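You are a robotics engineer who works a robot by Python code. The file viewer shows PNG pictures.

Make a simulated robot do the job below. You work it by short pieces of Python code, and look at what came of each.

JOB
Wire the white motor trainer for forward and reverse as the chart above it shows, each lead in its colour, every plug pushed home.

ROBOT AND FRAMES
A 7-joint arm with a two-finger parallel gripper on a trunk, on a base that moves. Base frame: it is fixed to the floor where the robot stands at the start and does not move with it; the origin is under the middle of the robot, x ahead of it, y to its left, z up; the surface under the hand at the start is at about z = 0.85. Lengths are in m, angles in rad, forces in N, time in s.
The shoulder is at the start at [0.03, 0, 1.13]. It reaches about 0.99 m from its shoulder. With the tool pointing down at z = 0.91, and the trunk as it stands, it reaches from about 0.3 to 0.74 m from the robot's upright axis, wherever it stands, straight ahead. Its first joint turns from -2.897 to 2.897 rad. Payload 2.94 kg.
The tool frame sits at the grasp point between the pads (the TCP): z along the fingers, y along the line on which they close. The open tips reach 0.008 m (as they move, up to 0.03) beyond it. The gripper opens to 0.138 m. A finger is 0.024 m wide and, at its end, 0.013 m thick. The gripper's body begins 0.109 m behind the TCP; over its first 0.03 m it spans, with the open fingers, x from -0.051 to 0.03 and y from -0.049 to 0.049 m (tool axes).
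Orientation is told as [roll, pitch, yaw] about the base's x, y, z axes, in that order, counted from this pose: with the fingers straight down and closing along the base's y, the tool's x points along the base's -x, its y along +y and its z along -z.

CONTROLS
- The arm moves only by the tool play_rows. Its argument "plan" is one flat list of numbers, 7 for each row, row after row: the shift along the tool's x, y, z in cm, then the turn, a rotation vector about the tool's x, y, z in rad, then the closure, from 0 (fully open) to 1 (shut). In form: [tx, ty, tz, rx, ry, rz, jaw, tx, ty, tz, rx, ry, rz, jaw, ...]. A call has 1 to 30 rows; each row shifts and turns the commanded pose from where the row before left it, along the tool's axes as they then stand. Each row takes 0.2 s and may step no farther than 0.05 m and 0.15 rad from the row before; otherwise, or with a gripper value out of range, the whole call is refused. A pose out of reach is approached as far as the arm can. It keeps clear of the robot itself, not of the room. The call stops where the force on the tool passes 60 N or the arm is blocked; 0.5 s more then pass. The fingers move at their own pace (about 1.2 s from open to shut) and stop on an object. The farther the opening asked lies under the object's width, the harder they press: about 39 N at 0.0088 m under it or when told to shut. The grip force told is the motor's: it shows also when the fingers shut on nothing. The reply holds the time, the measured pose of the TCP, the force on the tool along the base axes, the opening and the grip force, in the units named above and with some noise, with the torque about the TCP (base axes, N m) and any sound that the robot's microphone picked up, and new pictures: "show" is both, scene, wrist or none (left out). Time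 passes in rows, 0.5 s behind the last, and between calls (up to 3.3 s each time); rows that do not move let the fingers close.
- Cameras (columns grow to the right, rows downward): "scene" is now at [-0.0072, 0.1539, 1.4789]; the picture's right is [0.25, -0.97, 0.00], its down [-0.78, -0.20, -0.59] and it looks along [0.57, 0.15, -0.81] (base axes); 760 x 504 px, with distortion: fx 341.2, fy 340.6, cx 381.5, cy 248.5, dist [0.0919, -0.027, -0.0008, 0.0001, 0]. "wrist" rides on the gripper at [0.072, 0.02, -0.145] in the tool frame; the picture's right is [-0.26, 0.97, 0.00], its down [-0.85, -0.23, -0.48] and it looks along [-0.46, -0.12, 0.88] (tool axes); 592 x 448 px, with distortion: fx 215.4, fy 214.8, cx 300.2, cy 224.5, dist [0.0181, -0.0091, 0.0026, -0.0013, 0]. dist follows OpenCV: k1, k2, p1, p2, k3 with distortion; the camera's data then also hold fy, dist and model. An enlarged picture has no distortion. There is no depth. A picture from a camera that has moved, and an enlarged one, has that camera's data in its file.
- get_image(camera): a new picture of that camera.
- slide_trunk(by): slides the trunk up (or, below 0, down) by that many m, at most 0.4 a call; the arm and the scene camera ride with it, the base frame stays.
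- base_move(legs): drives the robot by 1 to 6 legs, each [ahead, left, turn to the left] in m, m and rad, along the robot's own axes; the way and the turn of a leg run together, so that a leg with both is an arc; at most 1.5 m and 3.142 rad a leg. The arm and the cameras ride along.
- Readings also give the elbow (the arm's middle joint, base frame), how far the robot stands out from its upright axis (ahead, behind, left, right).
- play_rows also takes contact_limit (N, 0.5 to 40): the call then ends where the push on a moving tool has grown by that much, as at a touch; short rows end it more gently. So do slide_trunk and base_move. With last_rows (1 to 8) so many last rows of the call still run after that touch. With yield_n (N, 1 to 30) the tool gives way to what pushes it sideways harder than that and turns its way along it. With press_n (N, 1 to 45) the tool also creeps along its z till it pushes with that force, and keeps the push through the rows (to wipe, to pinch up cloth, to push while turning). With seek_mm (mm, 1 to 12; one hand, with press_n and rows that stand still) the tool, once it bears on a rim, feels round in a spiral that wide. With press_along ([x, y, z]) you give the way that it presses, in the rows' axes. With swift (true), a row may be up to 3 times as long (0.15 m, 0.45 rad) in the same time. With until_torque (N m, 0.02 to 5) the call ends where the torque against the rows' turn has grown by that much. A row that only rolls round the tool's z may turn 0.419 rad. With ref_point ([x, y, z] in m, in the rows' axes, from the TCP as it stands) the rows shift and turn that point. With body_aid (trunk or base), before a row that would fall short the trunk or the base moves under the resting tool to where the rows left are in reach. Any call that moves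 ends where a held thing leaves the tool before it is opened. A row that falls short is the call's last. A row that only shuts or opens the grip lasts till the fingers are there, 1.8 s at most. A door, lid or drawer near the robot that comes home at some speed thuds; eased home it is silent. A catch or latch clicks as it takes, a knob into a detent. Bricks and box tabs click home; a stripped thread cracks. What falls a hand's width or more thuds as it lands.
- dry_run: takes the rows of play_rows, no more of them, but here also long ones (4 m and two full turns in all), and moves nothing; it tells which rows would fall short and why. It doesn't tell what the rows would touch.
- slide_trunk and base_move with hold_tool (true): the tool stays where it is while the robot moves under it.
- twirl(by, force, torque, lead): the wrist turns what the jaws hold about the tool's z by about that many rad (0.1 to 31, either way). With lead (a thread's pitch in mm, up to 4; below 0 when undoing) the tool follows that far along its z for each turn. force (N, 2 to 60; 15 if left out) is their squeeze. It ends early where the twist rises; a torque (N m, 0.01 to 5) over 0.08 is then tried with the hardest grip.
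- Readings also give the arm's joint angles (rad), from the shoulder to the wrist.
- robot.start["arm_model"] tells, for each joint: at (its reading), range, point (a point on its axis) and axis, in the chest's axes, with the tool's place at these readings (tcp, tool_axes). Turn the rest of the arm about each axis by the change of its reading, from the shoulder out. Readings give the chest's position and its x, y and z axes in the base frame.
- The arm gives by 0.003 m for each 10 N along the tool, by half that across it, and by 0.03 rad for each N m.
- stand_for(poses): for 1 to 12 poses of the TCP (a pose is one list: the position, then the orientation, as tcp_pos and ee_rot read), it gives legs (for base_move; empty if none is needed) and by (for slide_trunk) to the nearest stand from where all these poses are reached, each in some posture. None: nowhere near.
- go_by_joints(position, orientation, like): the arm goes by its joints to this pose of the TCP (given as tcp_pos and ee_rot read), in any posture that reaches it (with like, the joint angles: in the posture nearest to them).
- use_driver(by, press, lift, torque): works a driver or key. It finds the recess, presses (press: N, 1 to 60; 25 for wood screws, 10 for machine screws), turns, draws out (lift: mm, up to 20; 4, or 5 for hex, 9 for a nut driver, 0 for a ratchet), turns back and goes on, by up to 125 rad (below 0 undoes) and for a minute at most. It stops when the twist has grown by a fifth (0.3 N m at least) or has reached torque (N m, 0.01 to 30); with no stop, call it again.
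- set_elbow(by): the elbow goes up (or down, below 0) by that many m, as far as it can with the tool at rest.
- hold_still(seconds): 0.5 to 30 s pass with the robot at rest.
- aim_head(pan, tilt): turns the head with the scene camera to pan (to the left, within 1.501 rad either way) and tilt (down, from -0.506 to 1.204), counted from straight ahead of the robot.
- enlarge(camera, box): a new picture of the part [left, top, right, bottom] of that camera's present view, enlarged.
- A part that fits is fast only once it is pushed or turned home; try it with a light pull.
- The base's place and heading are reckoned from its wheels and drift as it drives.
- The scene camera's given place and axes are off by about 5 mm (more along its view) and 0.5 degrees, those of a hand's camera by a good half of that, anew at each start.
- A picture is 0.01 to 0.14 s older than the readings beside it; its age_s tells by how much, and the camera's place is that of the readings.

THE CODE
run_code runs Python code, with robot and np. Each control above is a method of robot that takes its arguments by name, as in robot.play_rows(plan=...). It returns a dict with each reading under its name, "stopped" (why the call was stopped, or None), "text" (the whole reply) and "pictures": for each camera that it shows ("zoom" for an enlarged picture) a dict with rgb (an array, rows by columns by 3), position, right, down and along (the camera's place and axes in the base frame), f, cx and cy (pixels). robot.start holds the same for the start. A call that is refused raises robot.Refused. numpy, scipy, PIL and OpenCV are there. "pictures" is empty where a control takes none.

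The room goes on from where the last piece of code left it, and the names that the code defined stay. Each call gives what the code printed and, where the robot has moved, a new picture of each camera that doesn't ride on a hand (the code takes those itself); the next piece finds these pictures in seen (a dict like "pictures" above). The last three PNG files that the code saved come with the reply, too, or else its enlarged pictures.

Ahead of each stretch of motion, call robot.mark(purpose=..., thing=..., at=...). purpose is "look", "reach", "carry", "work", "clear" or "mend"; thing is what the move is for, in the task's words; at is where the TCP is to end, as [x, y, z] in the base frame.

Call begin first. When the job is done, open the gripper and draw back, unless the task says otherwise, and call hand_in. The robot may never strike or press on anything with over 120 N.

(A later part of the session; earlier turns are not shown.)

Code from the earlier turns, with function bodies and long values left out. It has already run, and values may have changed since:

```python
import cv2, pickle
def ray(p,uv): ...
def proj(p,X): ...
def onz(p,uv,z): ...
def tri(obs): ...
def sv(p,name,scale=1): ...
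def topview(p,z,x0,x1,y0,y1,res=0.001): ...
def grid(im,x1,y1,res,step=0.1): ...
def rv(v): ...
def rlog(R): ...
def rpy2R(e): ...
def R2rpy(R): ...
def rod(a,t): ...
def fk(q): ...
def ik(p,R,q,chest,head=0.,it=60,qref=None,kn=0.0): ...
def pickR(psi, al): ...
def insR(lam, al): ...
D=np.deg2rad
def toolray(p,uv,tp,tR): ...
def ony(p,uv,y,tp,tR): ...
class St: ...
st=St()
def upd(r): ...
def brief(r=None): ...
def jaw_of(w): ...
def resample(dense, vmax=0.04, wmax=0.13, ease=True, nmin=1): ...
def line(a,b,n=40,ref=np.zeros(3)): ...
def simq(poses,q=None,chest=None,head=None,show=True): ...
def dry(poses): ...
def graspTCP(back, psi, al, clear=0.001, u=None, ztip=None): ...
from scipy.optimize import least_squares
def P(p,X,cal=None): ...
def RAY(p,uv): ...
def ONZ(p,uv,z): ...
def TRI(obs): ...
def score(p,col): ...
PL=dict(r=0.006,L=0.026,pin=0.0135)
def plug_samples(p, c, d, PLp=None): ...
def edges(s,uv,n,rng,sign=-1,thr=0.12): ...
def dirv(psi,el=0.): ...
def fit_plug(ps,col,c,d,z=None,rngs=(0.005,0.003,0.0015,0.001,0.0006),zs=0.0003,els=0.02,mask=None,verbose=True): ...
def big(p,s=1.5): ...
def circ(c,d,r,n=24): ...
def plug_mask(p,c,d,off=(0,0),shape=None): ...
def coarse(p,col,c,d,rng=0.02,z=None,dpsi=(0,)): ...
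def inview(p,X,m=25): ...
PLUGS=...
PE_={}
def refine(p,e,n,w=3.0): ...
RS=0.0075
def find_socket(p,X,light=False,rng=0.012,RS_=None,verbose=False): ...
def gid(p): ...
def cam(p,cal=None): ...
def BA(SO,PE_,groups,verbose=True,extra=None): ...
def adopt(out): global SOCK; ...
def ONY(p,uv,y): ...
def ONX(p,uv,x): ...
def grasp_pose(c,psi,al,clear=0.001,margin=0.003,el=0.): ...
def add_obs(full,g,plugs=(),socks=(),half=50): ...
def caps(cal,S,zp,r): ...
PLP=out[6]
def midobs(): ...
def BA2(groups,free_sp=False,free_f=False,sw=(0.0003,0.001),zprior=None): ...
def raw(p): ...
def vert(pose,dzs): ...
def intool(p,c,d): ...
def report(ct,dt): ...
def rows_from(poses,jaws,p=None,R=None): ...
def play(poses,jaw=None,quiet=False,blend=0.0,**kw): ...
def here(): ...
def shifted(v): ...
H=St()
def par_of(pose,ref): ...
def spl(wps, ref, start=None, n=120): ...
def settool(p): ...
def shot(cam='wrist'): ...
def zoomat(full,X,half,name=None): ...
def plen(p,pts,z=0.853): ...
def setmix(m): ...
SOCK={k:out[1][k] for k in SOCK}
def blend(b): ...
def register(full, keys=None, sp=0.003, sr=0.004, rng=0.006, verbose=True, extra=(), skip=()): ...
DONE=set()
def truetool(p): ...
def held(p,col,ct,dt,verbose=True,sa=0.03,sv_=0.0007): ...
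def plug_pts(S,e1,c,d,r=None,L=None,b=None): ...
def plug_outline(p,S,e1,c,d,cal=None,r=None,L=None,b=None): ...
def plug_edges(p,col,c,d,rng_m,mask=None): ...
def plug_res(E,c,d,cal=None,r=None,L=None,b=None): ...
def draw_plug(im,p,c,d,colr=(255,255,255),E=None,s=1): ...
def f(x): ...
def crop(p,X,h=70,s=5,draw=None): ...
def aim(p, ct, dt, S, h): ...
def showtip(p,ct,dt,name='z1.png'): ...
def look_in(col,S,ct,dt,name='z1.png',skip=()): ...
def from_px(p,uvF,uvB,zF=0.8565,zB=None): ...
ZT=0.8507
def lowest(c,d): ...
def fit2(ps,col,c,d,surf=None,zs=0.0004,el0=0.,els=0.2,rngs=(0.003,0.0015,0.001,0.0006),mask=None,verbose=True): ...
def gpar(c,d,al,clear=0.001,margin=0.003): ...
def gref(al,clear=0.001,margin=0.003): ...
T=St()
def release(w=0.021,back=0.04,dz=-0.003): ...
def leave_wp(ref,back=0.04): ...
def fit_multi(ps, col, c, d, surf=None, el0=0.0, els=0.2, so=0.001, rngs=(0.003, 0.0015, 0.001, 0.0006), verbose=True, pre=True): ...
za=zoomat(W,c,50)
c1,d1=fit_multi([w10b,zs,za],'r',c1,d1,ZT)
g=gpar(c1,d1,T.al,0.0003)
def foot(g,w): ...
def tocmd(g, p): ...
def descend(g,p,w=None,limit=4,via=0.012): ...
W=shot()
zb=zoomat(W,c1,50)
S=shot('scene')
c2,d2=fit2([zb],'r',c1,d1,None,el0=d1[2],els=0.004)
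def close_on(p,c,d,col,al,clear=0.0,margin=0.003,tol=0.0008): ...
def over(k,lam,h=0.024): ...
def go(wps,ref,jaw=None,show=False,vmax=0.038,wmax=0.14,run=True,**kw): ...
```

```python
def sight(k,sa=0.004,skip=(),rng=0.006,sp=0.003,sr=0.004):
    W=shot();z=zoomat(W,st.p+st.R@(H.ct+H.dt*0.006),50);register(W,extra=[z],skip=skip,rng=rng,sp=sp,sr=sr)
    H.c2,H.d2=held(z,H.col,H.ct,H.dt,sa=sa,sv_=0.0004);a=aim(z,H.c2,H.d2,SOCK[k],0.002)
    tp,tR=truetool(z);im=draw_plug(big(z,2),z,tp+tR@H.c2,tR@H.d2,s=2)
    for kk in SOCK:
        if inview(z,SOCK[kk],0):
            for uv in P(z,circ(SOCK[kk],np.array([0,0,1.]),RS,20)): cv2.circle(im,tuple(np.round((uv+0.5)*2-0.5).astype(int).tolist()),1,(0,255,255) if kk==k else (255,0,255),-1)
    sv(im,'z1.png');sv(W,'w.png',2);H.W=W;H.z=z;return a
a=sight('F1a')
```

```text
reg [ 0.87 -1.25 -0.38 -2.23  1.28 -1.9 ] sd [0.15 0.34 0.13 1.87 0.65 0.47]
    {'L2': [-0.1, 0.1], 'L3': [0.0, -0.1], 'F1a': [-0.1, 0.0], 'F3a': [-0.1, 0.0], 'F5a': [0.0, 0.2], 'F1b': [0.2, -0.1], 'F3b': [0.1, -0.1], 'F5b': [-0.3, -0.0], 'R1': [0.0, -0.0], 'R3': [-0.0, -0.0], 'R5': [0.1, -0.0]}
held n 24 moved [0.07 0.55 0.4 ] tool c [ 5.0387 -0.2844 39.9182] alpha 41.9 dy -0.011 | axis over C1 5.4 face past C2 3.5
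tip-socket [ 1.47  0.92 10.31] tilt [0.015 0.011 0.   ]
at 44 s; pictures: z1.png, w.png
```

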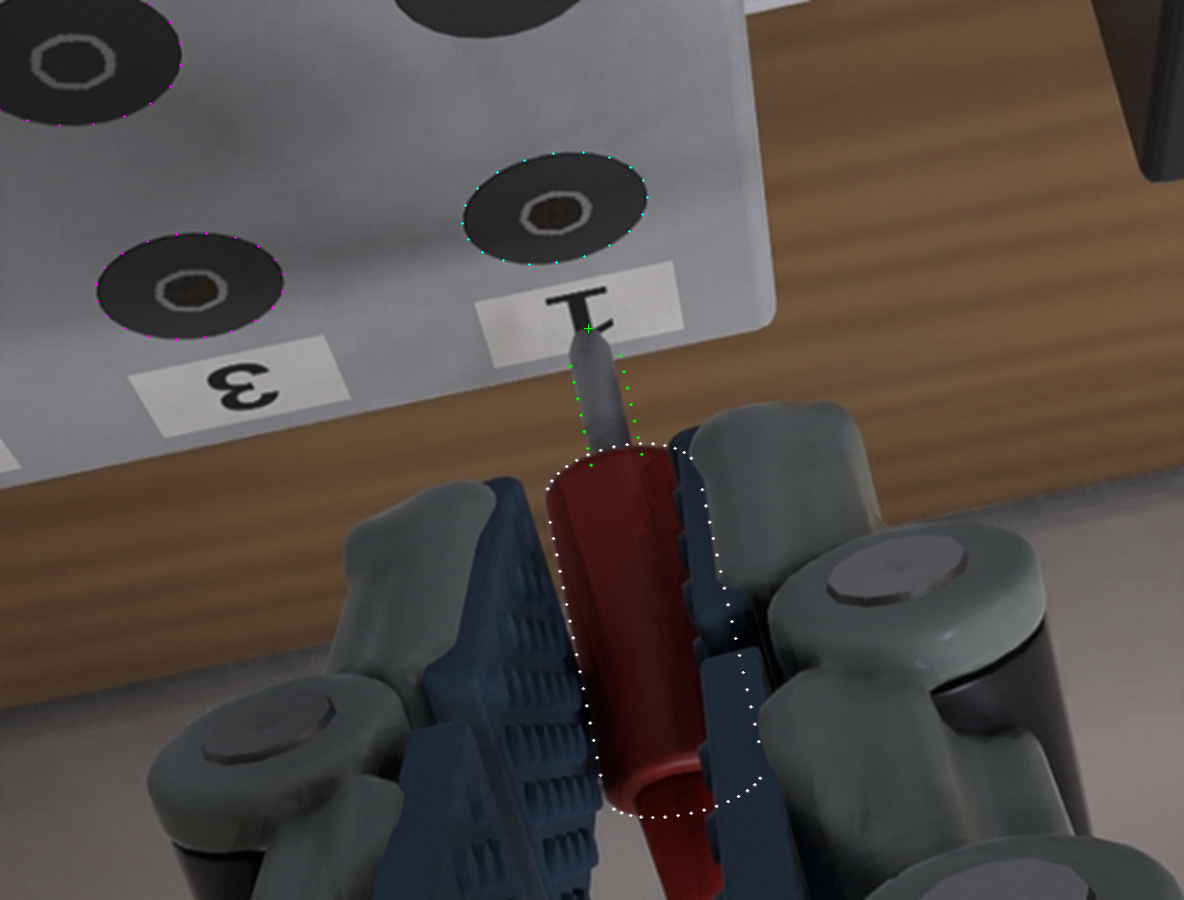

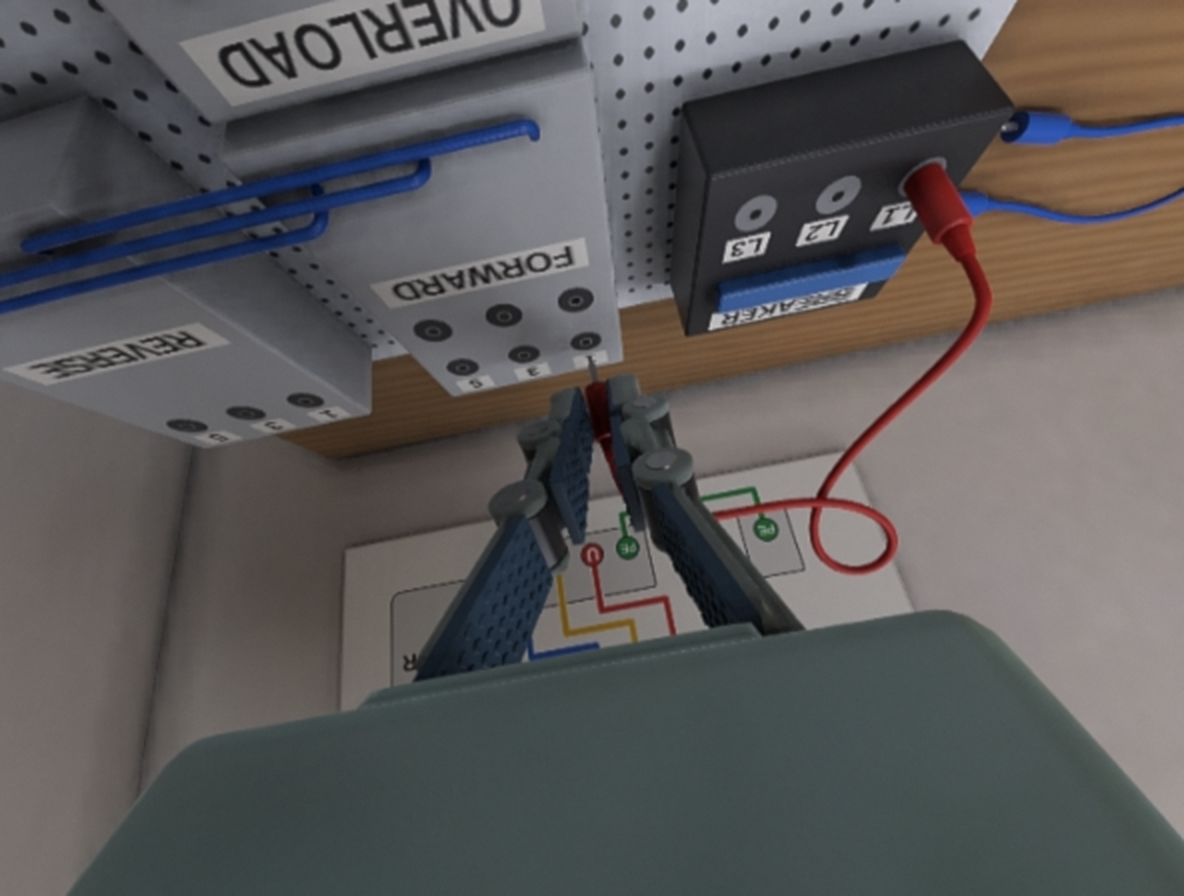

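```python
def face_check(k,name='z1.png'):
    W=shot();z=zoomat(W,st.p+st.R@(H.ct+H.dt*0.002),50);register(W,extra=[z],skip=[k],verbose=False)
    c,d=held(z,H.col,H.c2,H.d2,sa=0.01);tp,tR=truetool(z);e=(tp+tR@c-SOCK[k])*1e3;print('face-socket',np.round(e,2));sv(z,name,1.5);H.W=W;return e
def insert(k,a,extra=0.0075):
    robot.mark(purpose='work',thing='push the plug home in '+NAME[k],at=list(a[0]-[0,0,0.016]))
    path=resample(line(here(),a,5),vmax=0.005,ease=False)+vert(a,[-0.002,-0.004,-0.006,-0.008])
    r=play(path,contact_limit=5)
    if r['stopped']:
        face_check(k);return False
    fw=st.cR[:,2].copy();fw[2]=0;fw/=np.linalg.norm(fw);b=here();tot=0.008+extra
    path=[(b[0]+np.array([0,0,-t])+fw*max(0,t-0.006)*0.08,b[1]) for t in np.linspace(0,tot,8)[1:]]
    r=play(path,contact_limit=26);H.snap='snap' in r['text'];H.F=np.array(r['ft_force'])
    e=face_check(k);H.e=e
    return H.snap and e[2]<0.9
def pull(k):
    up=max(H.F[2],0)*0.00048+0.0026;b=here();a=(b[0]+np.array([0,0,up]),b[1])
    r=play([(b[0]+np.array([0,0,up*0.6]),b[1]),a,a,a]);e=face_check(k)
    return e[2]<0.9,r['ft_force']
NAME={'L1':'L1','L2':'L2','L3':'L3','F1a':'FORWARD 1','F3a':'FORWARD 3','F5a':'FORWARD 5','F1b':'FORWARD 1, second socket','F3b':'FORWARD 3, second socket','F5b':'FORWARD 5, second socket','R1':'REVERSE 1','R3':'REVERSE 3','R5':'REVERSE 5','T1':'T1','T2':'T2','T3':'T3','U':'U','V':'V','W':'W','MPE':'motor PE','PE':'PE'}
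ok=insert('F1a',a);print(ok)
if ok: print(pull('F1a'))
```

```text
t 45.8 stop: None | p [0.6073, -0.101, 0.949] rpy [0.012, -0.731, 0.162] F [-0.3, -2.7, 3.6] M [-0.1, -0.06, -0.06] w 0.0122 gf 38.8 q [-0.079, 0.552, -0.478, 2.066, 1.836, 0.546, -2.096]
   > joints allow a turn about the tool's z of: [6.283, -1.92]
   err [-0.6  1.4 -0.2] [-0.0065 -0.0076 -0.0045]
t 47.5 stop: None | p [0.6086, -0.1016, 0.9416] rpy [0.014, -0.744, 0.162] F [-4.4, -1.7, 16.5] M [0.03, -0.24, -0.03] w 0.0122 gf 39.0 q [-0.075, 0.583, -0.478, 2.07, 1.909, 0.572, -2.164]
   > joints allow a turn about the tool's z of: [6.283, -1.745]
   > heard: snap
   err [-0.   0.7  7.9] [-0.0029 -0.0202 -0.0032]
held n 24 moved [-0.04 -0.18  0.52] tool c [ 4.9956 -0.46   40.4392] alpha 41.8 dy -0.008 | axis over C1 5.0 face past C2 3.9
face-socket [-0.19  0.21  0.  ]
True
t 48.4 stop: None | p [0.6089, -0.1027, 0.9417] rpy [0.012, -0.722, 0.162] F [-1.1, -2.1, -3.4] M [-0.08, 0.05, -0.06] w 0.0122 gf 38.7 q [-0.077, 0.571, -0.476, 2.061, 1.852, 0.548, -2.108]
   > mean force: [-0.65, -3.25, -2.79]
   > joints allow a turn about the tool's z of: [6.283, -1.745]
   err [ 0.3 -0.4 -2.6] [-0.008   0.0012 -0.0045]
held n 24 moved [-0.12 -0.16  0.66] tool c [ 4.9218 -0.4436 40.5786] alpha 41.7 dy -0.006 | axis over C1 4.9 face past C2 3.9
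face-socket [0.07 0.3  0.08]
(np.True_, [-1.1, -2.1, -3.4])
at 48 s; pictures: scene, z1.png
```

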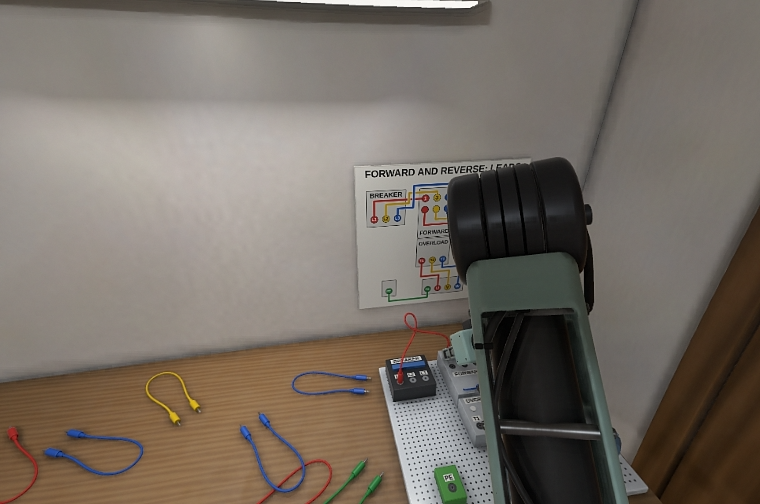

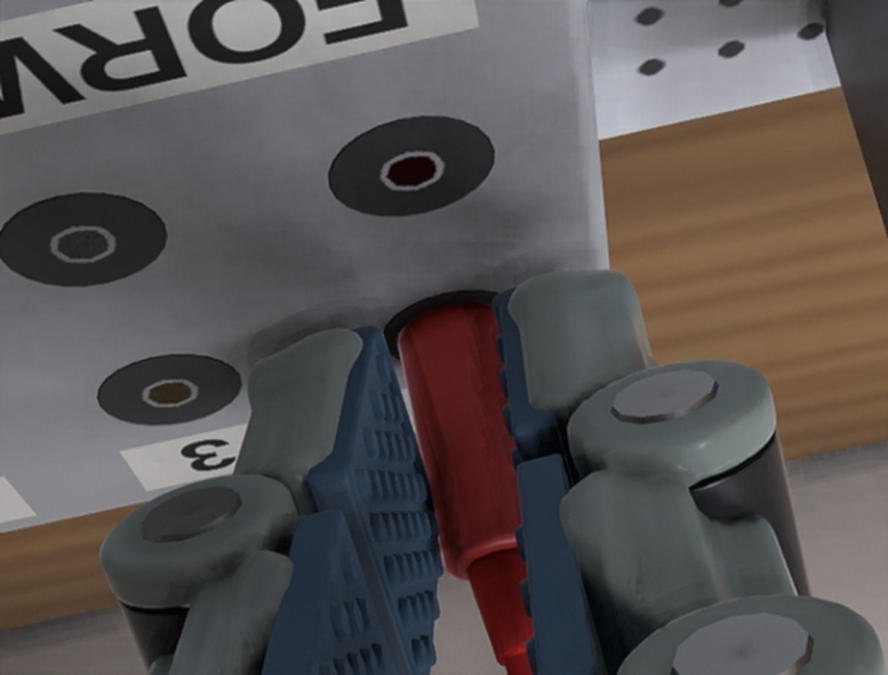

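```python
DONE.add('F1a')
def let_go(k,w=0.021):
    robot.mark(purpose='clear',thing='plug in '+NAME[k],at=list(st.cp-st.cR[:,2]*0.04));DONE.add(k)
    release(w,dz=-0.0026);blend(0.4)
def lw(ref,back=0.04):
    w=leave_wp(ref,back);w[3]%=2*np.pi;return w
let_go('F1a')
ref=gref(D(55),0.0003)
r=go([lw(ref,0.045),[0.53,-0.07,1.04,D(198),D(112)],[0.45,0.08,1.08,D(215),D(92)]],ref,show=True)
robot.mark(purpose='reach',thing='yellow lead for L2',at=[0.32,0.55,0.9])
r=robot.base_move(legs=[[-0.018,0.18,0]]);pold=st.p.copy();upd(r);brief(r);print(r['robot x, y, heading'],r['chest position'],r['chest axes'])
st.cp=st.p.copy();st.cR=st.R.copy()
r=robot.aim_head(pan=0.0,tilt=0.85);upd(r)
```

```text
rows 11
[-0.05  0.52 -0.47  2.09  1.8   0.54 -2.09] e0.0000 elb [ 0.23 -0.    1.43] wr [ 0.419 -0.138  1.159]
[-0.12  0.24 -0.5   2.05  0.83  0.56 -1.22] e0.0000 elb [ 0.14 -0.    1.47] wr [ 0.407 -0.125  1.277]
[-0.3   0.16 -0.48  1.86  0.24  0.96 -0.7 ] e0.0000 elb [0.11 0.01 1.48] wr [ 0.44  -0.053  1.366]
[-0.42  0.15 -0.31  1.78  0.08  1.16 -0.5 ] e0.0000 elb [0.11 0.03 1.48] wr [0.449 0.061 1.389]
[-0.4   0.16 -0.25  1.77  0.06  1.18 -0.47] e0.0000 elb [0.11 0.03 1.48] wr [0.449 0.079 1.389]
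dry: every row is in reach
t 51.8 stop: None | p [0.4557, 0.0852, 1.1179] rpy [-0.002, -0.032, 0.611] F [-0.3, 0.0, 0.3] M [-0.02, 0.01, -0.01] w 0.0208 gf 0.1 q [-0.787, 0.183, -0.675, 1.784, 0.138, 1.187, -0.541]
   > joints allow a turn about the tool's z of: [4.363, -2.443]
   err [-1.3  0.3  0.3] [-0.0033  0.0012  0.0001]
t 54.0 stop: None | p [0.4396, 0.2657, 1.1192] rpy [0.002, -0.036, 0.609] F [0.2, -0.2, -0.5] M [0.06, 0.0, -0.01] w 0.0208 gf 0.1 q [-0.784, 0.183, -0.675, 1.784, 0.141, 1.189, -0.545]
[-0.0152, 0.1849, -0.002] [-0.0179, 0.1829, 1.129] [[1.0, -0.0035, 0.0001], [0.0035, 1.0, 0.0004], [-0.0001, -0.0004, 1.0]]
at 55 s; pictures: scene
```

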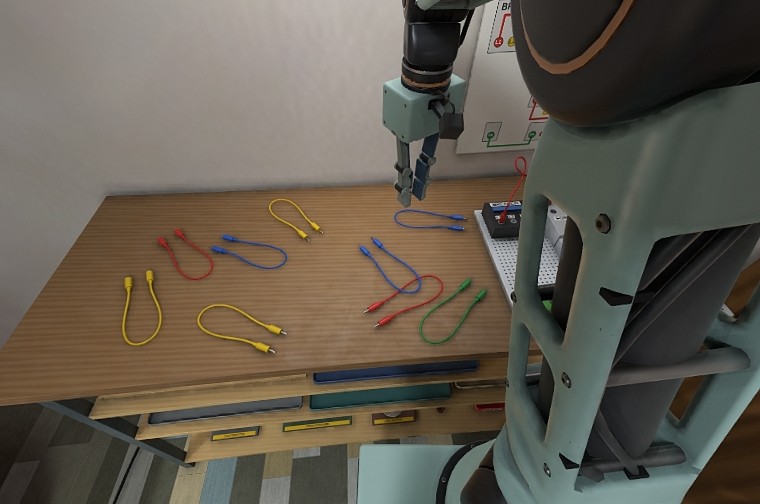

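```python
st.sg=None
for k,(col,xy,ps) in PLUGS.items():
    if k not in PLP:
        E,c,d=PE_[k][0];c0=np.array([*xy,0.8566]);c,d=fit2([E['p']],col,*coarse(E['p'],col,c0,dirv(D(ps)),0.02,0.8566)[:2],ZT,els=0.01,verbose=False);PLP[k]=(c,d)
def rereg(plugs,socks=(),cams=('scene','wrist'),apply=True,rng=0.012):
    A=[];B=[];Wt=[]
    for cm in cams:
        F=shot(cm)
        for k in plugs:
            c,d=PLP[k];col=PLUGS[k][0]
            if not inview(F,c,15):continue
            z=zoomat(F,c-d*0.013,63 if cm=='scene' else 50);c2,d2,sc=coarse(z,col,c,d,rng,c[2])
            if sc<0.72:continue
            c2,d2=fit2([z],col,c2,d2,ZT,zs=0.0001,els=0.005,rngs=(0.002,0.001),verbose=False);print(cm,k,np.round((c2-c)*1e3,1));A.append(c[:2]);B.append(c2[:2])
        for k in socks:
            if k in DONE or not inview(F,SOCK[k],15):continue
            z=zoomat(F,SOCK[k],63 if cm=='scene' else 50);o=find_socket(z,SOCK[k],k[0]=='L',rng)
            if o is None or o['n']<36:continue
            print(cm,k,np.round((o['X']-SOCK[k])*1e3,1));A.append(SOCK[k][:2]);B.append(o['X'][:2])
    A=np.array(A);B=np.array(B);ma=A.mean(0)
    def f(x):
        R=rod([0,0,1],x[2]*1e-3)[:2,:2];return np.r_[(((A-ma)@R.T+ma+x[:2]*1e-3-B)*1e3).ravel(),x[2]*0.1]
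    s=least_squares(f,np.zeros(3),loss='soft_l1');print('shift mm, turn mrad',s.x,'rms',np.sqrt(np.mean(s.fun**2)))
    if apply: move_world(s.x[:2]*1e-3,s.x[2]*1e-3,np.r_[ma,0])
def move_world(t,a,m):
    R=rod([0,0,1],a);t=np.r_[t[:2],0]
    for k in SOCK:SOCK[k]=R@(SOCK[k]-m)+m+t
    for k in PLP:PLP[k]=(R@(PLP[k][0]-m)+m+t,R@PLP[k][1])
rereg(['Yb1','Yb2','Ya1','Ya2','Bb1','Bb2','G1','G2','Rb1','Rb2','Bc2','Yc1','Rc1'],['L2','L3','PE','T1','T3','MPE','F1b'])
W=shot();sv(W,'w.png',2);S=shot('scene');zoomat(S,np.array([0.6,-0.02,0.98]),63,'z1.png');
```

```text
scene Yb1 [-0.3 -1.   0.1]
scene Yb2 [-0.3 -1.   0.1]
scene Ya1 [-0.6 -0.9  0. ]
scene Ya2 [-0.5 -0.9  0. ]
scene Bb1 [ 0.1 -0.5  0.2]
scene Bb2 [ 0.1 -0.5 -0. ]
scene G1 [-0.1 -0.7  0.2]
scene G2 [-0.1 -0.8  0.2]
scene Rb1 [-0.5 -0.3 -0. ]
scene Rb2 [-0.4 -0.3 -0. ]
scene Bc2 [-0.4 -0.6  0.3]
scene Yc1 [-0.1 -0.8 -0. ]
scene Rc1 [-0.1 -0.7 -0.1]
scene L2 [-0.4 -0.4  0. ]
scene F1b [-0.5 -0.3  0. ]
wrist Yb1 [ 0.4 -2.6  0.1]
wrist Yb2 [ 0.5 -2.8  0.1]
wrist Ya1 [-0.1 -2.5  0. ]
wrist Ya2 [-0.1 -2.6  0. ]
wrist Bb1 [ 0.6 -2.   0.1]
wrist G1 [ 0.7 -1.8  0.2]
wrist G2 [ 0.6 -1.9  0.2]
wrist Rb1 [ 0.3 -1.7 -0. ]
wrist Rb2 [ 0.4 -1.6 -0. ]
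wrist Bc2 [ 0.  -2.7  0.3]
wrist Yc1 [ 0.2 -3.2 -0. ]
wrist Rc1 [ 0.1 -3.1 -0.1]
wrist L2 [ 0.4 -1.7  0. ]
wrist L3 [ 0.4 -1.7  0. ]
wrist T1 [ 0.4 -1.7  0. ]
wrist F1b [ 0.6 -1.8  0. ]
shift mm, turn mrad [ 0.051  -1.3981  0.3481] rms 0.6689328155341282
at 55 s; pictures: w.png, z1.png
```

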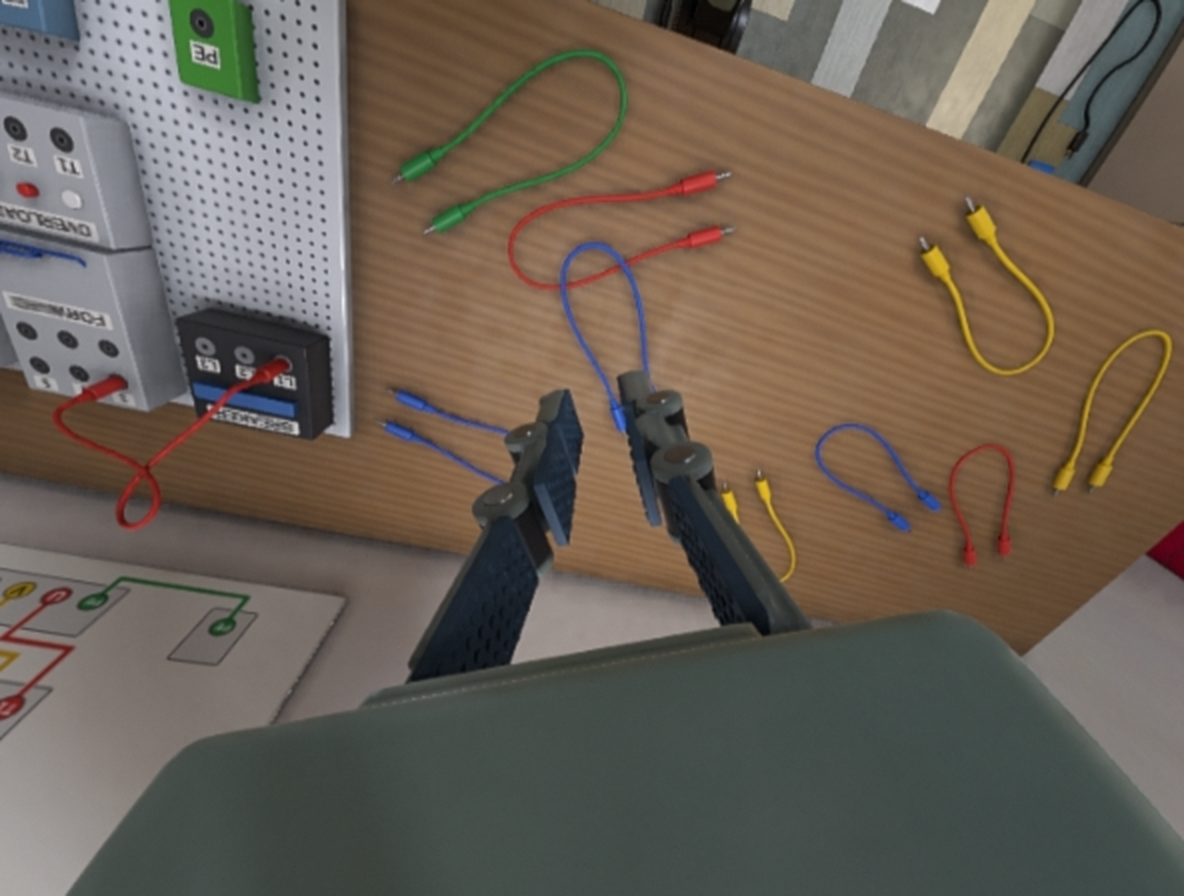

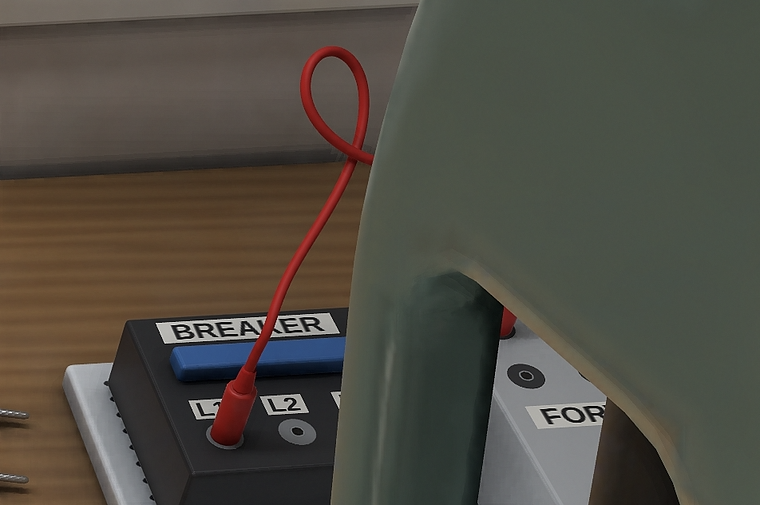

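```python
def hd(d,near): 
    a=np.arctan2(d[1],d[0]);return near+(a-near+np.pi)%(2*np.pi)-np.pi
def prewp(c,d,al,near=np.pi,h=0.035): return [c[0],c[1],c[2]+h,hd(d,near),al-np.arcsin(d[2])]
def target(key,al):
    T.c,T.d=PLP[key];T.col=PLUGS[key][0];T.al=D(al);T.flat=True;T.views=[];T.surf=ZT;return gref(T.al,0.0003)
def sight_pick(scene=True,show=True):
    W=shot();za=zoomat(W,T.c-T.d*0.01,50);ps=list(T.views)
    c,d,sc=coarse(za,T.col,T.c,T.d,0.012,T.c[2],dpsi=(-0.15,-0.07,0,0.07,0.15));print('coarse',np.round((c-T.c)*1e3,1),round(float(sc),2))
    if scene:
        S=shot('scene')
        if inview(S,c,10):
            zs=zoomat(S,c,63);c_,d_,sc=coarse(zs,T.col,c,d,0.006);T.zs=zs
            if sc>0.72: ps.append(zs)
    T.c1,T.d1=fit_multi(ps+[za],T.col,c,d,T.surf,els=0.01 if T.flat else 0.3,el0=0 if T.flat else T.d[2]);T.za=za;T.W=W
    T.g=gpar(T.c1,T.d1,T.al,0.0003)
    im=draw_plug(big(za,1.5),za,T.c1,T.d1,s=1.5);sv(im,'z1.png');sv(W,'w.png',1.5)
def take(w=None,clear=0.0002):
    descend(T.g,T.za,w)
    W=shot();zb=zoomat(W,T.c1-T.d1*0.008,50);c,d,sc=coarse(zb,T.col,T.c1,T.d1,0.006)
    c2,d2=fit2([zb],T.col,c,d,None,el0=T.d1[2],els=0.004);ct,dt=intool(zb,c2,d2);report(ct,dt);T.zb=zb
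    e=ct-gref(T.al,clear)
    if np.linalg.norm(e)>0.005 or sc<0.6 or abs(dt[1])>0.15: print('NOT CLOSING',sc);sv(draw_plug(big(zb,2),zb,c2,d2,s=2),'z1.png');return False
    close_on(zb,c2,d2,T.col,np.arctan2(dt[0],dt[2]),clear,tol=0.0012);return True
ref=target('Yb1',55)
robot.mark(purpose='reach',thing='first plug of the yellow lead for L2',at=list(gpar(T.c,T.d,T.al)[0]))
r=go([[0.36,0.46,1.0,D(240),D(68)],prewp(T.c,T.d,T.al)],ref,jaw=jaw_of(0.022),show=True)
```

```text
rows 12
[-0.72  0.2  -0.56  1.75  0.11  1.22 -0.52] e0.0000 elb [0.1  0.23 1.48] wr [0.435 0.284 1.389]
[-0.78  0.36 -0.36  1.61  0.06  1.35 -0.43] e0.0000 elb [0.13 0.28 1.46] wr [0.441 0.419 1.358]
[-0.87  0.58 -0.2   1.44 -0.01  1.47 -0.35] e0.0000 elb [0.16 0.35 1.41] wr [0.426 0.552 1.294]
[-0.96  0.84 -0.11  1.27 -0.06  1.55 -0.27] e0.0000 elb [0.18 0.42 1.34] wr [0.394 0.657 1.195]
[-0.99  0.97 -0.07  1.19 -0.08  1.58 -0.23] e0.0000 elb [0.19 0.45 1.3 ] wr [0.377 0.691 1.139]
dry: every row is in reach
t 58.2 stop: None | p [0.3174, 0.5481, 0.9146] rpy [-0.002, 0.615, 1.182] F [0.0, 0.3, 0.2] M [0.01, -0.01, 0.02] w 0.0217 gf 0.1 q [-1.145, 1.0, -0.347, 1.192, 0.105, 1.576, -0.356]
   > joints allow a turn about the tool's z of: [3.84, -3.142]
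   err [-0.8  1.3 -1.9] [-0.0035 -0.0003  0.0003]
at 58 s; pictures: scene
```

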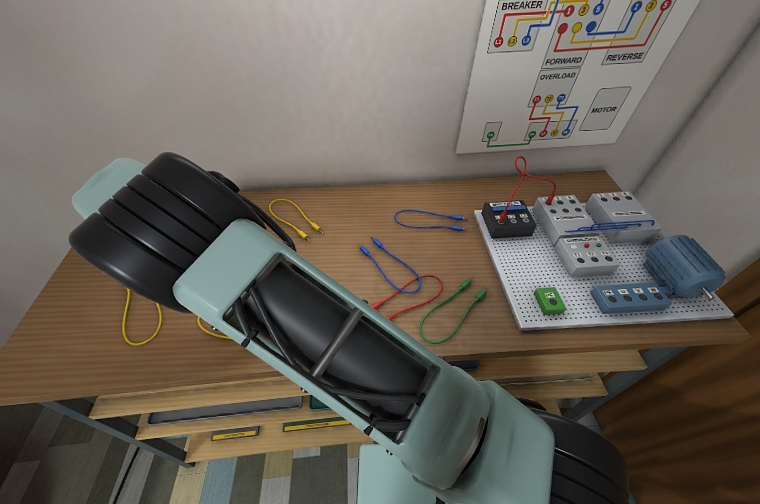

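```python
sight_pick()
```

```text
coarse [1.2 1.3 0. ] 0.71
plug [0.308  0.5209 0.8568] psi -112.9 el 0.2 low 0.8508 [(48, 0.28)] off [[0.0, 0.0, 0.9]]
at 58 s; pictures: z1.png, w.png
```

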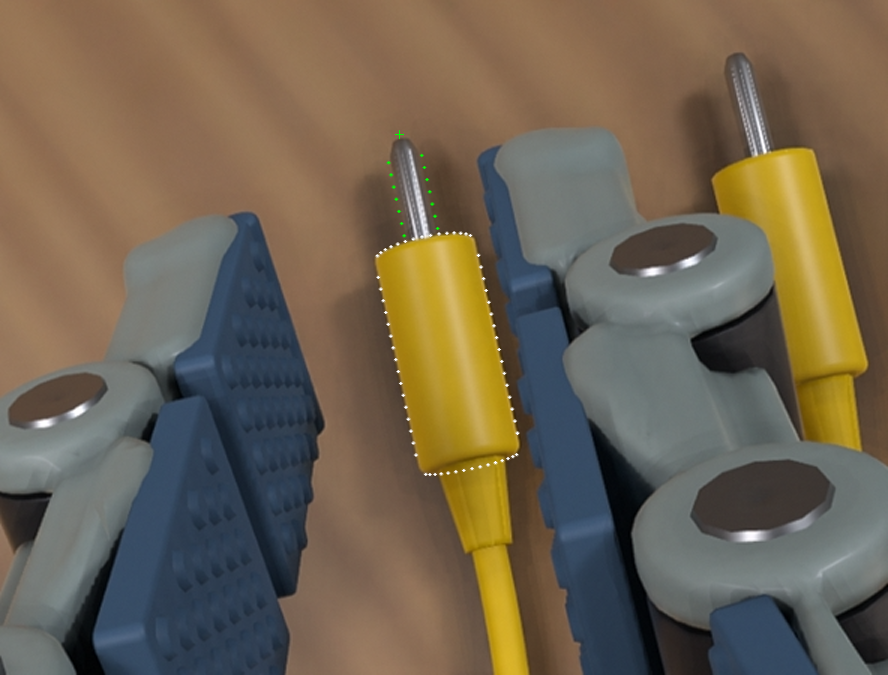

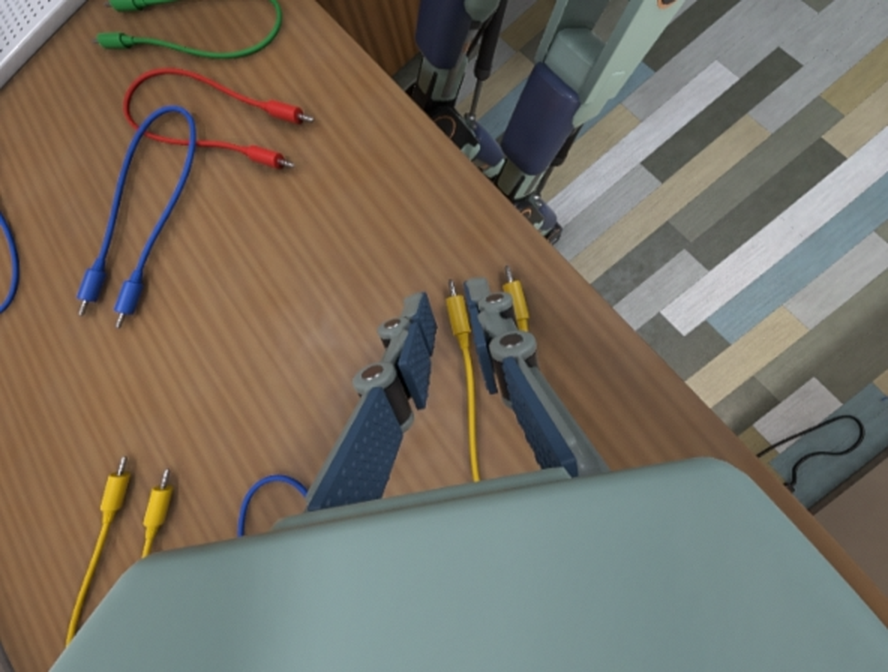

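```python
print(take())
```

```text
t 60.3 stop: None | p [0.3193, 0.5482, 0.8833] rpy [-0.002, 0.614, 1.172] F [-0.4, -0.9, -1.4] M [-0.03, 0.01, 0.01] w 0.0217 gf 0.1 q [-1.131, 1.058, -0.333, 1.175, 0.115, 1.536, -0.344]
   > joints allow a turn about the tool's z of: [3.84, -3.142]
   err [ 0.5  0.7 -1. ] [-0.0036 -0.003   0.0016]
plug [0.3063 0.5212 0.8592] psi -112.9 el 0.2 low 0.8531 [(46, 0.26)]
tool c [11.3899  1.1172 38.1807] alpha 55.1 dy 0.003 | axis over C1 5.9 face past C2 4.8
trim [-1.7 -1.2  0.1]
t 61.1 stop: None | p [0.3161, 0.5462, 0.882] rpy [-0.002, 0.614, 1.172] F [-0.1, 0.6, -0.6] M [-0.03, 0.01, 0.0] w 0.012 gf 38.5 q [-1.134, 1.049, -0.333, 1.19, 0.115, 1.527, -0.342]
   > joints allow a turn about the tool's z of: [3.84, -3.142]
   err [-1.  -0.1 -2.3] [-0.0036 -0.003   0.0016]
held n 24 moved [-0.74 -0.29 -0.58] tool c [ 9.1803 -0.2895 36.644 ] alpha 55.1 dy -0.012 | axis over C1 5.8 face past C2 2.1
held n 24 moved [ 0.01 -0.   -0.02] tool c [ 9.1875 -0.2898 36.6273] alpha 55.1 dy -0.013 | axis over C1 5.9 face past C2 2.1
True
at 61 s; pictures: scene, z1.png
```

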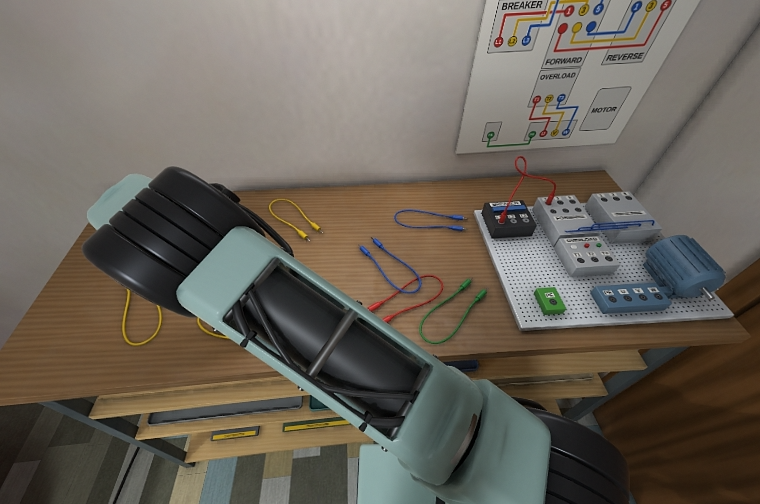

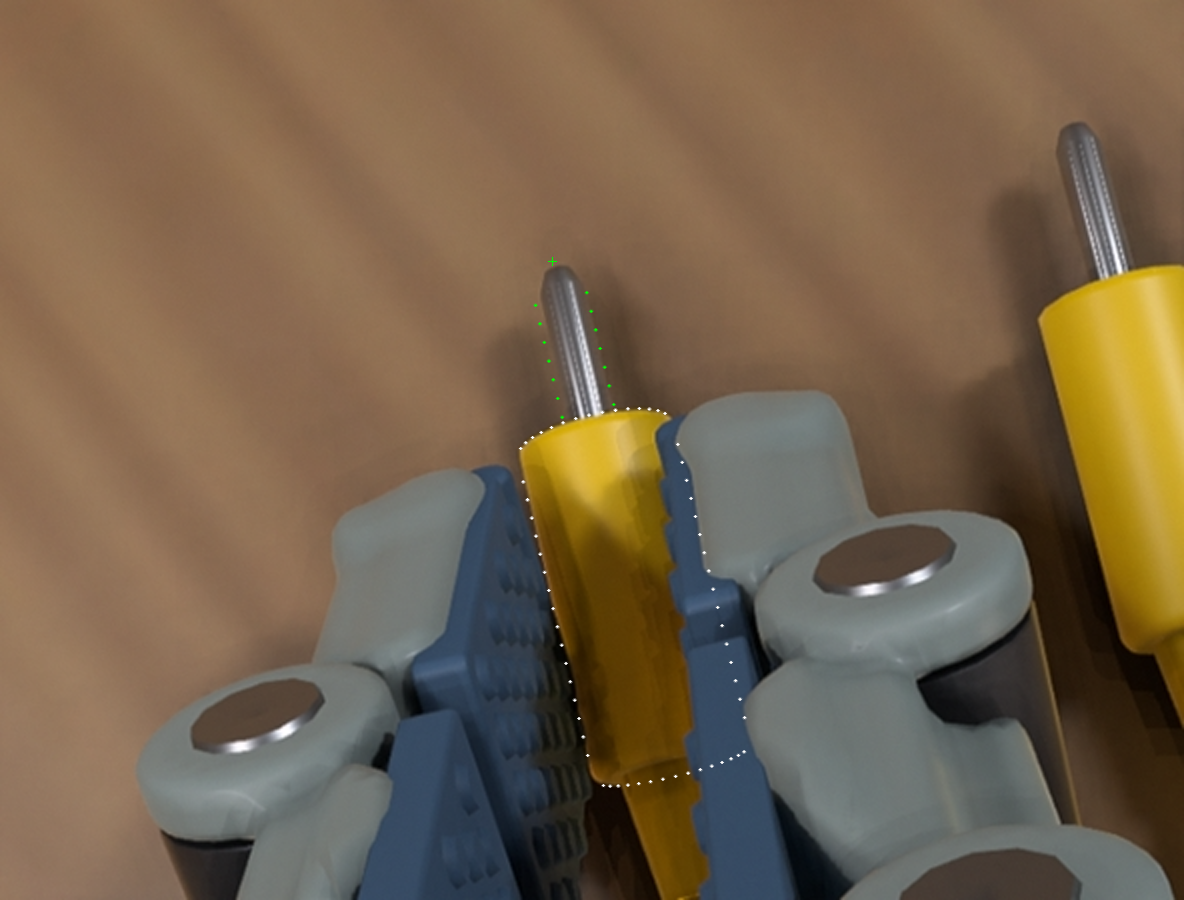

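```python
blend(0.4)
robot.mark(purpose='carry',thing='yellow lead to L2',at=list(SOCK['L2']+[-0.02,0,0.05]))
E_=np.pi/2+H.al
r=go([[0.315,0.525,0.98,D(246),D(60)],[0.35,0.50,1.17,D(235),D(85)],[0.42,0.33,1.205,D(205),D(103)],[0.44,0.245,1.145,D(192),D(110)],[0.49,0.11,1.05,D(193),D(130)],[0.55,0.0,0.97,D(195),E_],over('L2',195)],H.ct,show=True)
```

```text
rows 28
[-1.1   1.01 -0.28  1.19  0.07  1.56 -0.32] e0.0000 elb [0.17 0.46 1.29] wr [0.379 0.691 1.128]
[-1.07  0.79 -0.25  1.2   0.03  1.66 -0.31] e0.0000 elb [0.15 0.42 1.36] wr [0.381 0.67  1.254]
[-1.01  0.54 -0.23  1.24  0.03  1.68 -0.29] e0.0000 elb [0.13 0.36 1.42] wr [0.378 0.609 1.387]
[-0.92  0.26 -0.26  1.36  0.06  1.55 -0.22] e0.0000 elb [0.09 0.28 1.47] wr [0.37  0.494 1.489]
[-0.79  0.05 -0.34  1.56  0.04  1.38 -0.14] e0.0000 elb [0.06 0.21 1.49] wr [0.371 0.364 1.508]
[-0.67 -0.1  -0.4   1.8  -0.04  1.15 -0.01] e0.0000 elb [0.02 0.17 1.49] wr [0.354 0.262 1.478]
[-0.56 -0.18 -0.52  2.1  -0.    0.75 -0.2 ] e0.0000 elb [-0.01  0.15  1.49] wr [0.33  0.171 1.393]
[-1.   -0.14 -1.31  2.3   0.68  0.35 -1.15] e0.0000 elb [0.02 0.13 1.49] wr [0.304 0.068 1.293]
[-1.42 -0.74 -1.84  2.25  0.48  0.05 -1.47] e0.0000 elb [ 0.01 -0.07  1.39] wr [ 0.298 -0.039  1.193]
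[-1.6  -1.02 -2.01  2.11  0.17 -0.06 -1.37] e0.0000 elb [ 0.05 -0.13  1.3 ] wr [ 0.336 -0.066  1.111]
[-1.6  -1.01 -2.02  2.11  0.02 -0.06 -1.21] e0.0000 elb [ 0.05 -0.13  1.31] wr [ 0.336 -0.066  1.111]
dry: every row is in reach
t 68.9 stop: None | p [0.5494, -0.0109, 0.9554] rpy [-0.007, -0.957, 0.265] F [-1.0, 0.5, -0.1] M [0.02, 0.0, 0.04] w 0.012 gf 38.7 q [1.442, 0.869, 0.965, 2.115, -1.157, -0.169, 0.051]
   > joints allow a turn about the tool's z of: [5.934, -3.491]
   err [-2.1 -2.4  0.2] [-0.0052  0.0037 -0.0025]
at 69 s; pictures: scene
```

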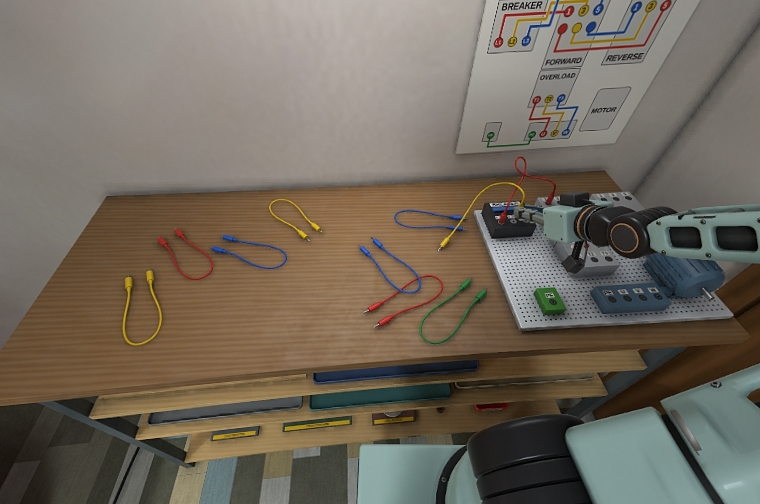

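```python
def aim(p,ct,dt,S,h):
    tp,tR=truetool(p);d0=dt.copy();d0[1]=0.3*dt[1];d0/=np.linalg.norm(d0);d=tR@d0;w=np.cross(d,[0,0,-1.]);Rn=rv(w)@tR;pn=S+np.array([0,0,h])-Rn@(ct+dt*PL['pin'])
    print('tip-socket',np.round((tp+tR@(ct+dt*PL['pin'])-S)*1e3,2),'tilt',np.round(w,3))
    return (st.cp+pn-tp,rv(w)@st.cR)
a=sight('L2')
```

```text
reg [-1.02  1.03 -0.66 -2.15  0.58 -3.26] sd [0.15 0.46 0.22 2.27 0.78 0.43]
    {'L2': [-0.1, -0.1], 'L3': [0.0, -0.2], 'F3a': [0.0, 0.2], 'F5a': [-0.1, 0.1], 'F1b': [0.1, 0.1], 'F3b': [-0.1, 0.1], 'F5b': [0.0, 0.1], 'R1': [0.1, -0.1], 'R3': [-0.1, -0.1], 'R5': [-0.1, -0.1]}
held n 24 moved [-0.59  0.15  2.28] tool c [ 8.5956 -0.1447 38.906 ] alpha 55.1 dy 0.001 | axis over C1 3.7 face past C2 2.9
tip-socket [ 0.54 -2.44  9.31] tilt [ 0.009 -0.005  0.   ]
at 69 s; pictures: z1.png, w.png
```

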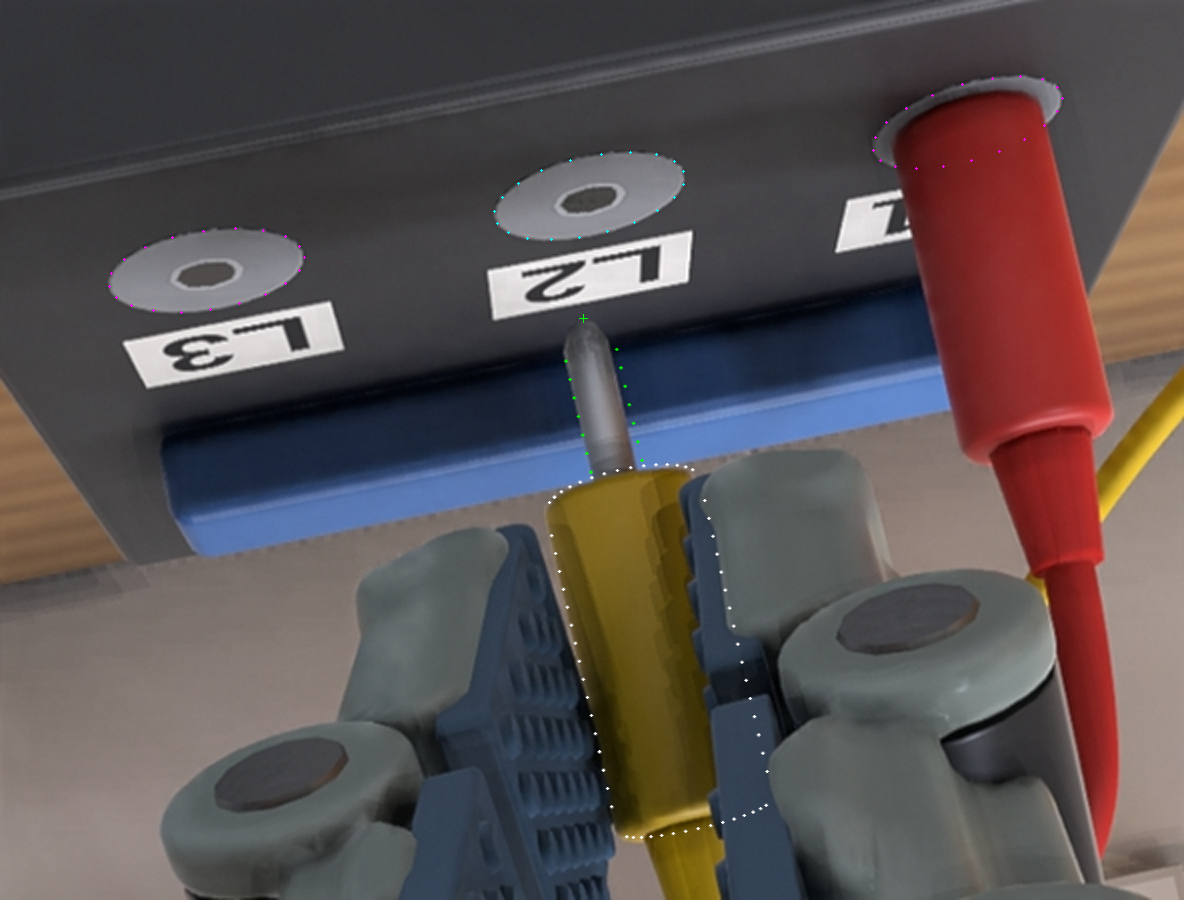

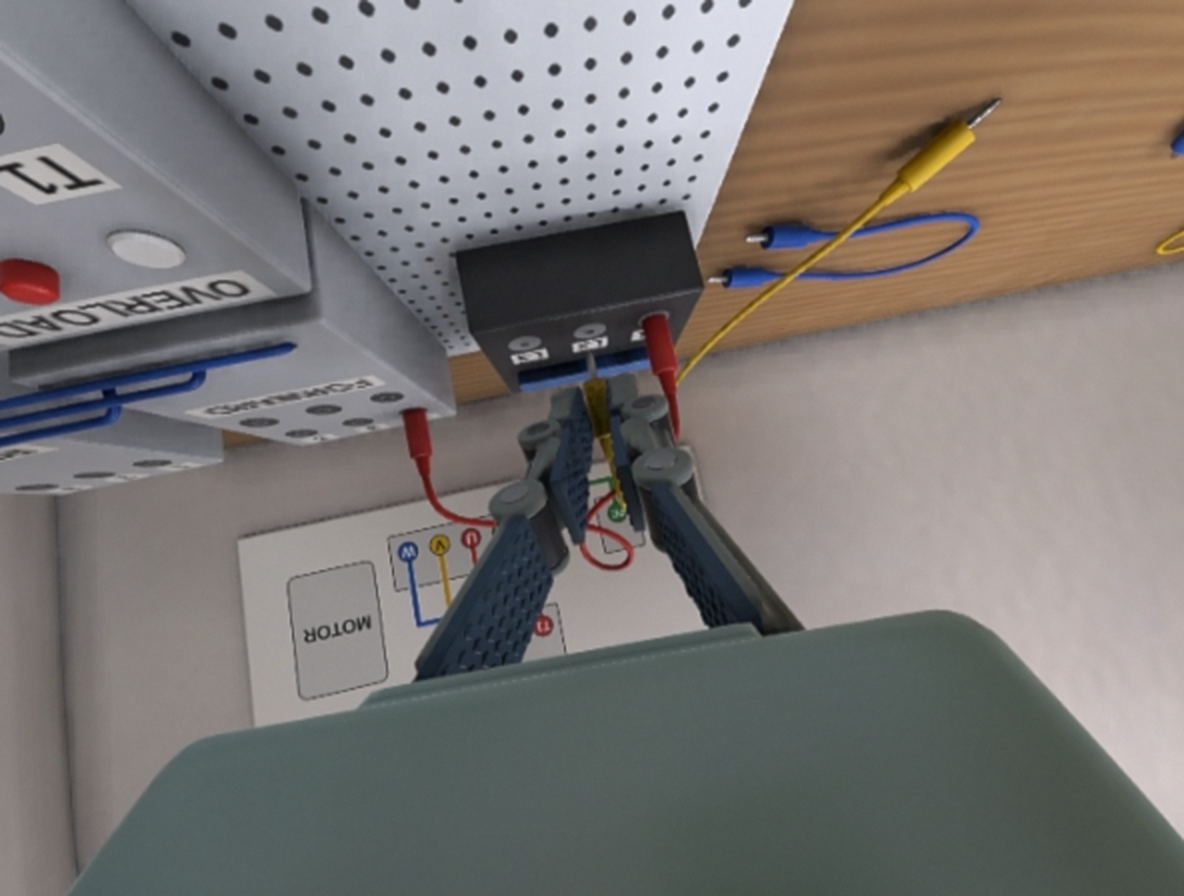

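```python
S=shot('scene');zs=zoomat(S,SOCK['L2']+[0,0,0.02],63);register(S,extra=[zs],sp=0.002,sr=0.003)
tp,tR=truetool(H.z)
def cropshow(p,X,plugs,h=60,s=6):
    def dr(im,s):
        for (c,d),col in zip(plugs,[(255,255,255),(255,0,255)]): im=draw_plug(im,p,c,d,col,s=s)
        return im
    return crop(p,X,h,s,dr)
A=(tp+tR@H.c2,tR@H.d2);B=(tp+tR@H.ct,tR@H.dt)
sv(np.hstack([cropshow(zs,A[0],[]),cropshow(zs,A[0],[A,B])]),'z1.png')
print(P(zs,A[0]+A[1]*0.014),P(zs,B[0]+B[1]*0.014))
```

```text
reg [ 0.68  0.44  0.07  0.71  0.22 -0.52] sd [0.65 0.7  0.63 0.76 0.81 0.63]
    {'L2': [0.0, 0.0], 'T2': [0.0, -0.0], 'T3': [0.0, 0.0], 'MPE': [0.0, -0.0], 'U': [0.1, 0.0], 'V': [-0.1, 0.0], 'W': [-0.1, 0.0], 'R1': [-0.0, 0.0], 'R3': [-0.0, -0.0], 'R5': [0.0, -0.0], 'PE': [0.0, 0.1]}
[[383.0506 260.7161]] [[387.1609 262.7491]]
at 69 s; pictures: z1.png
```

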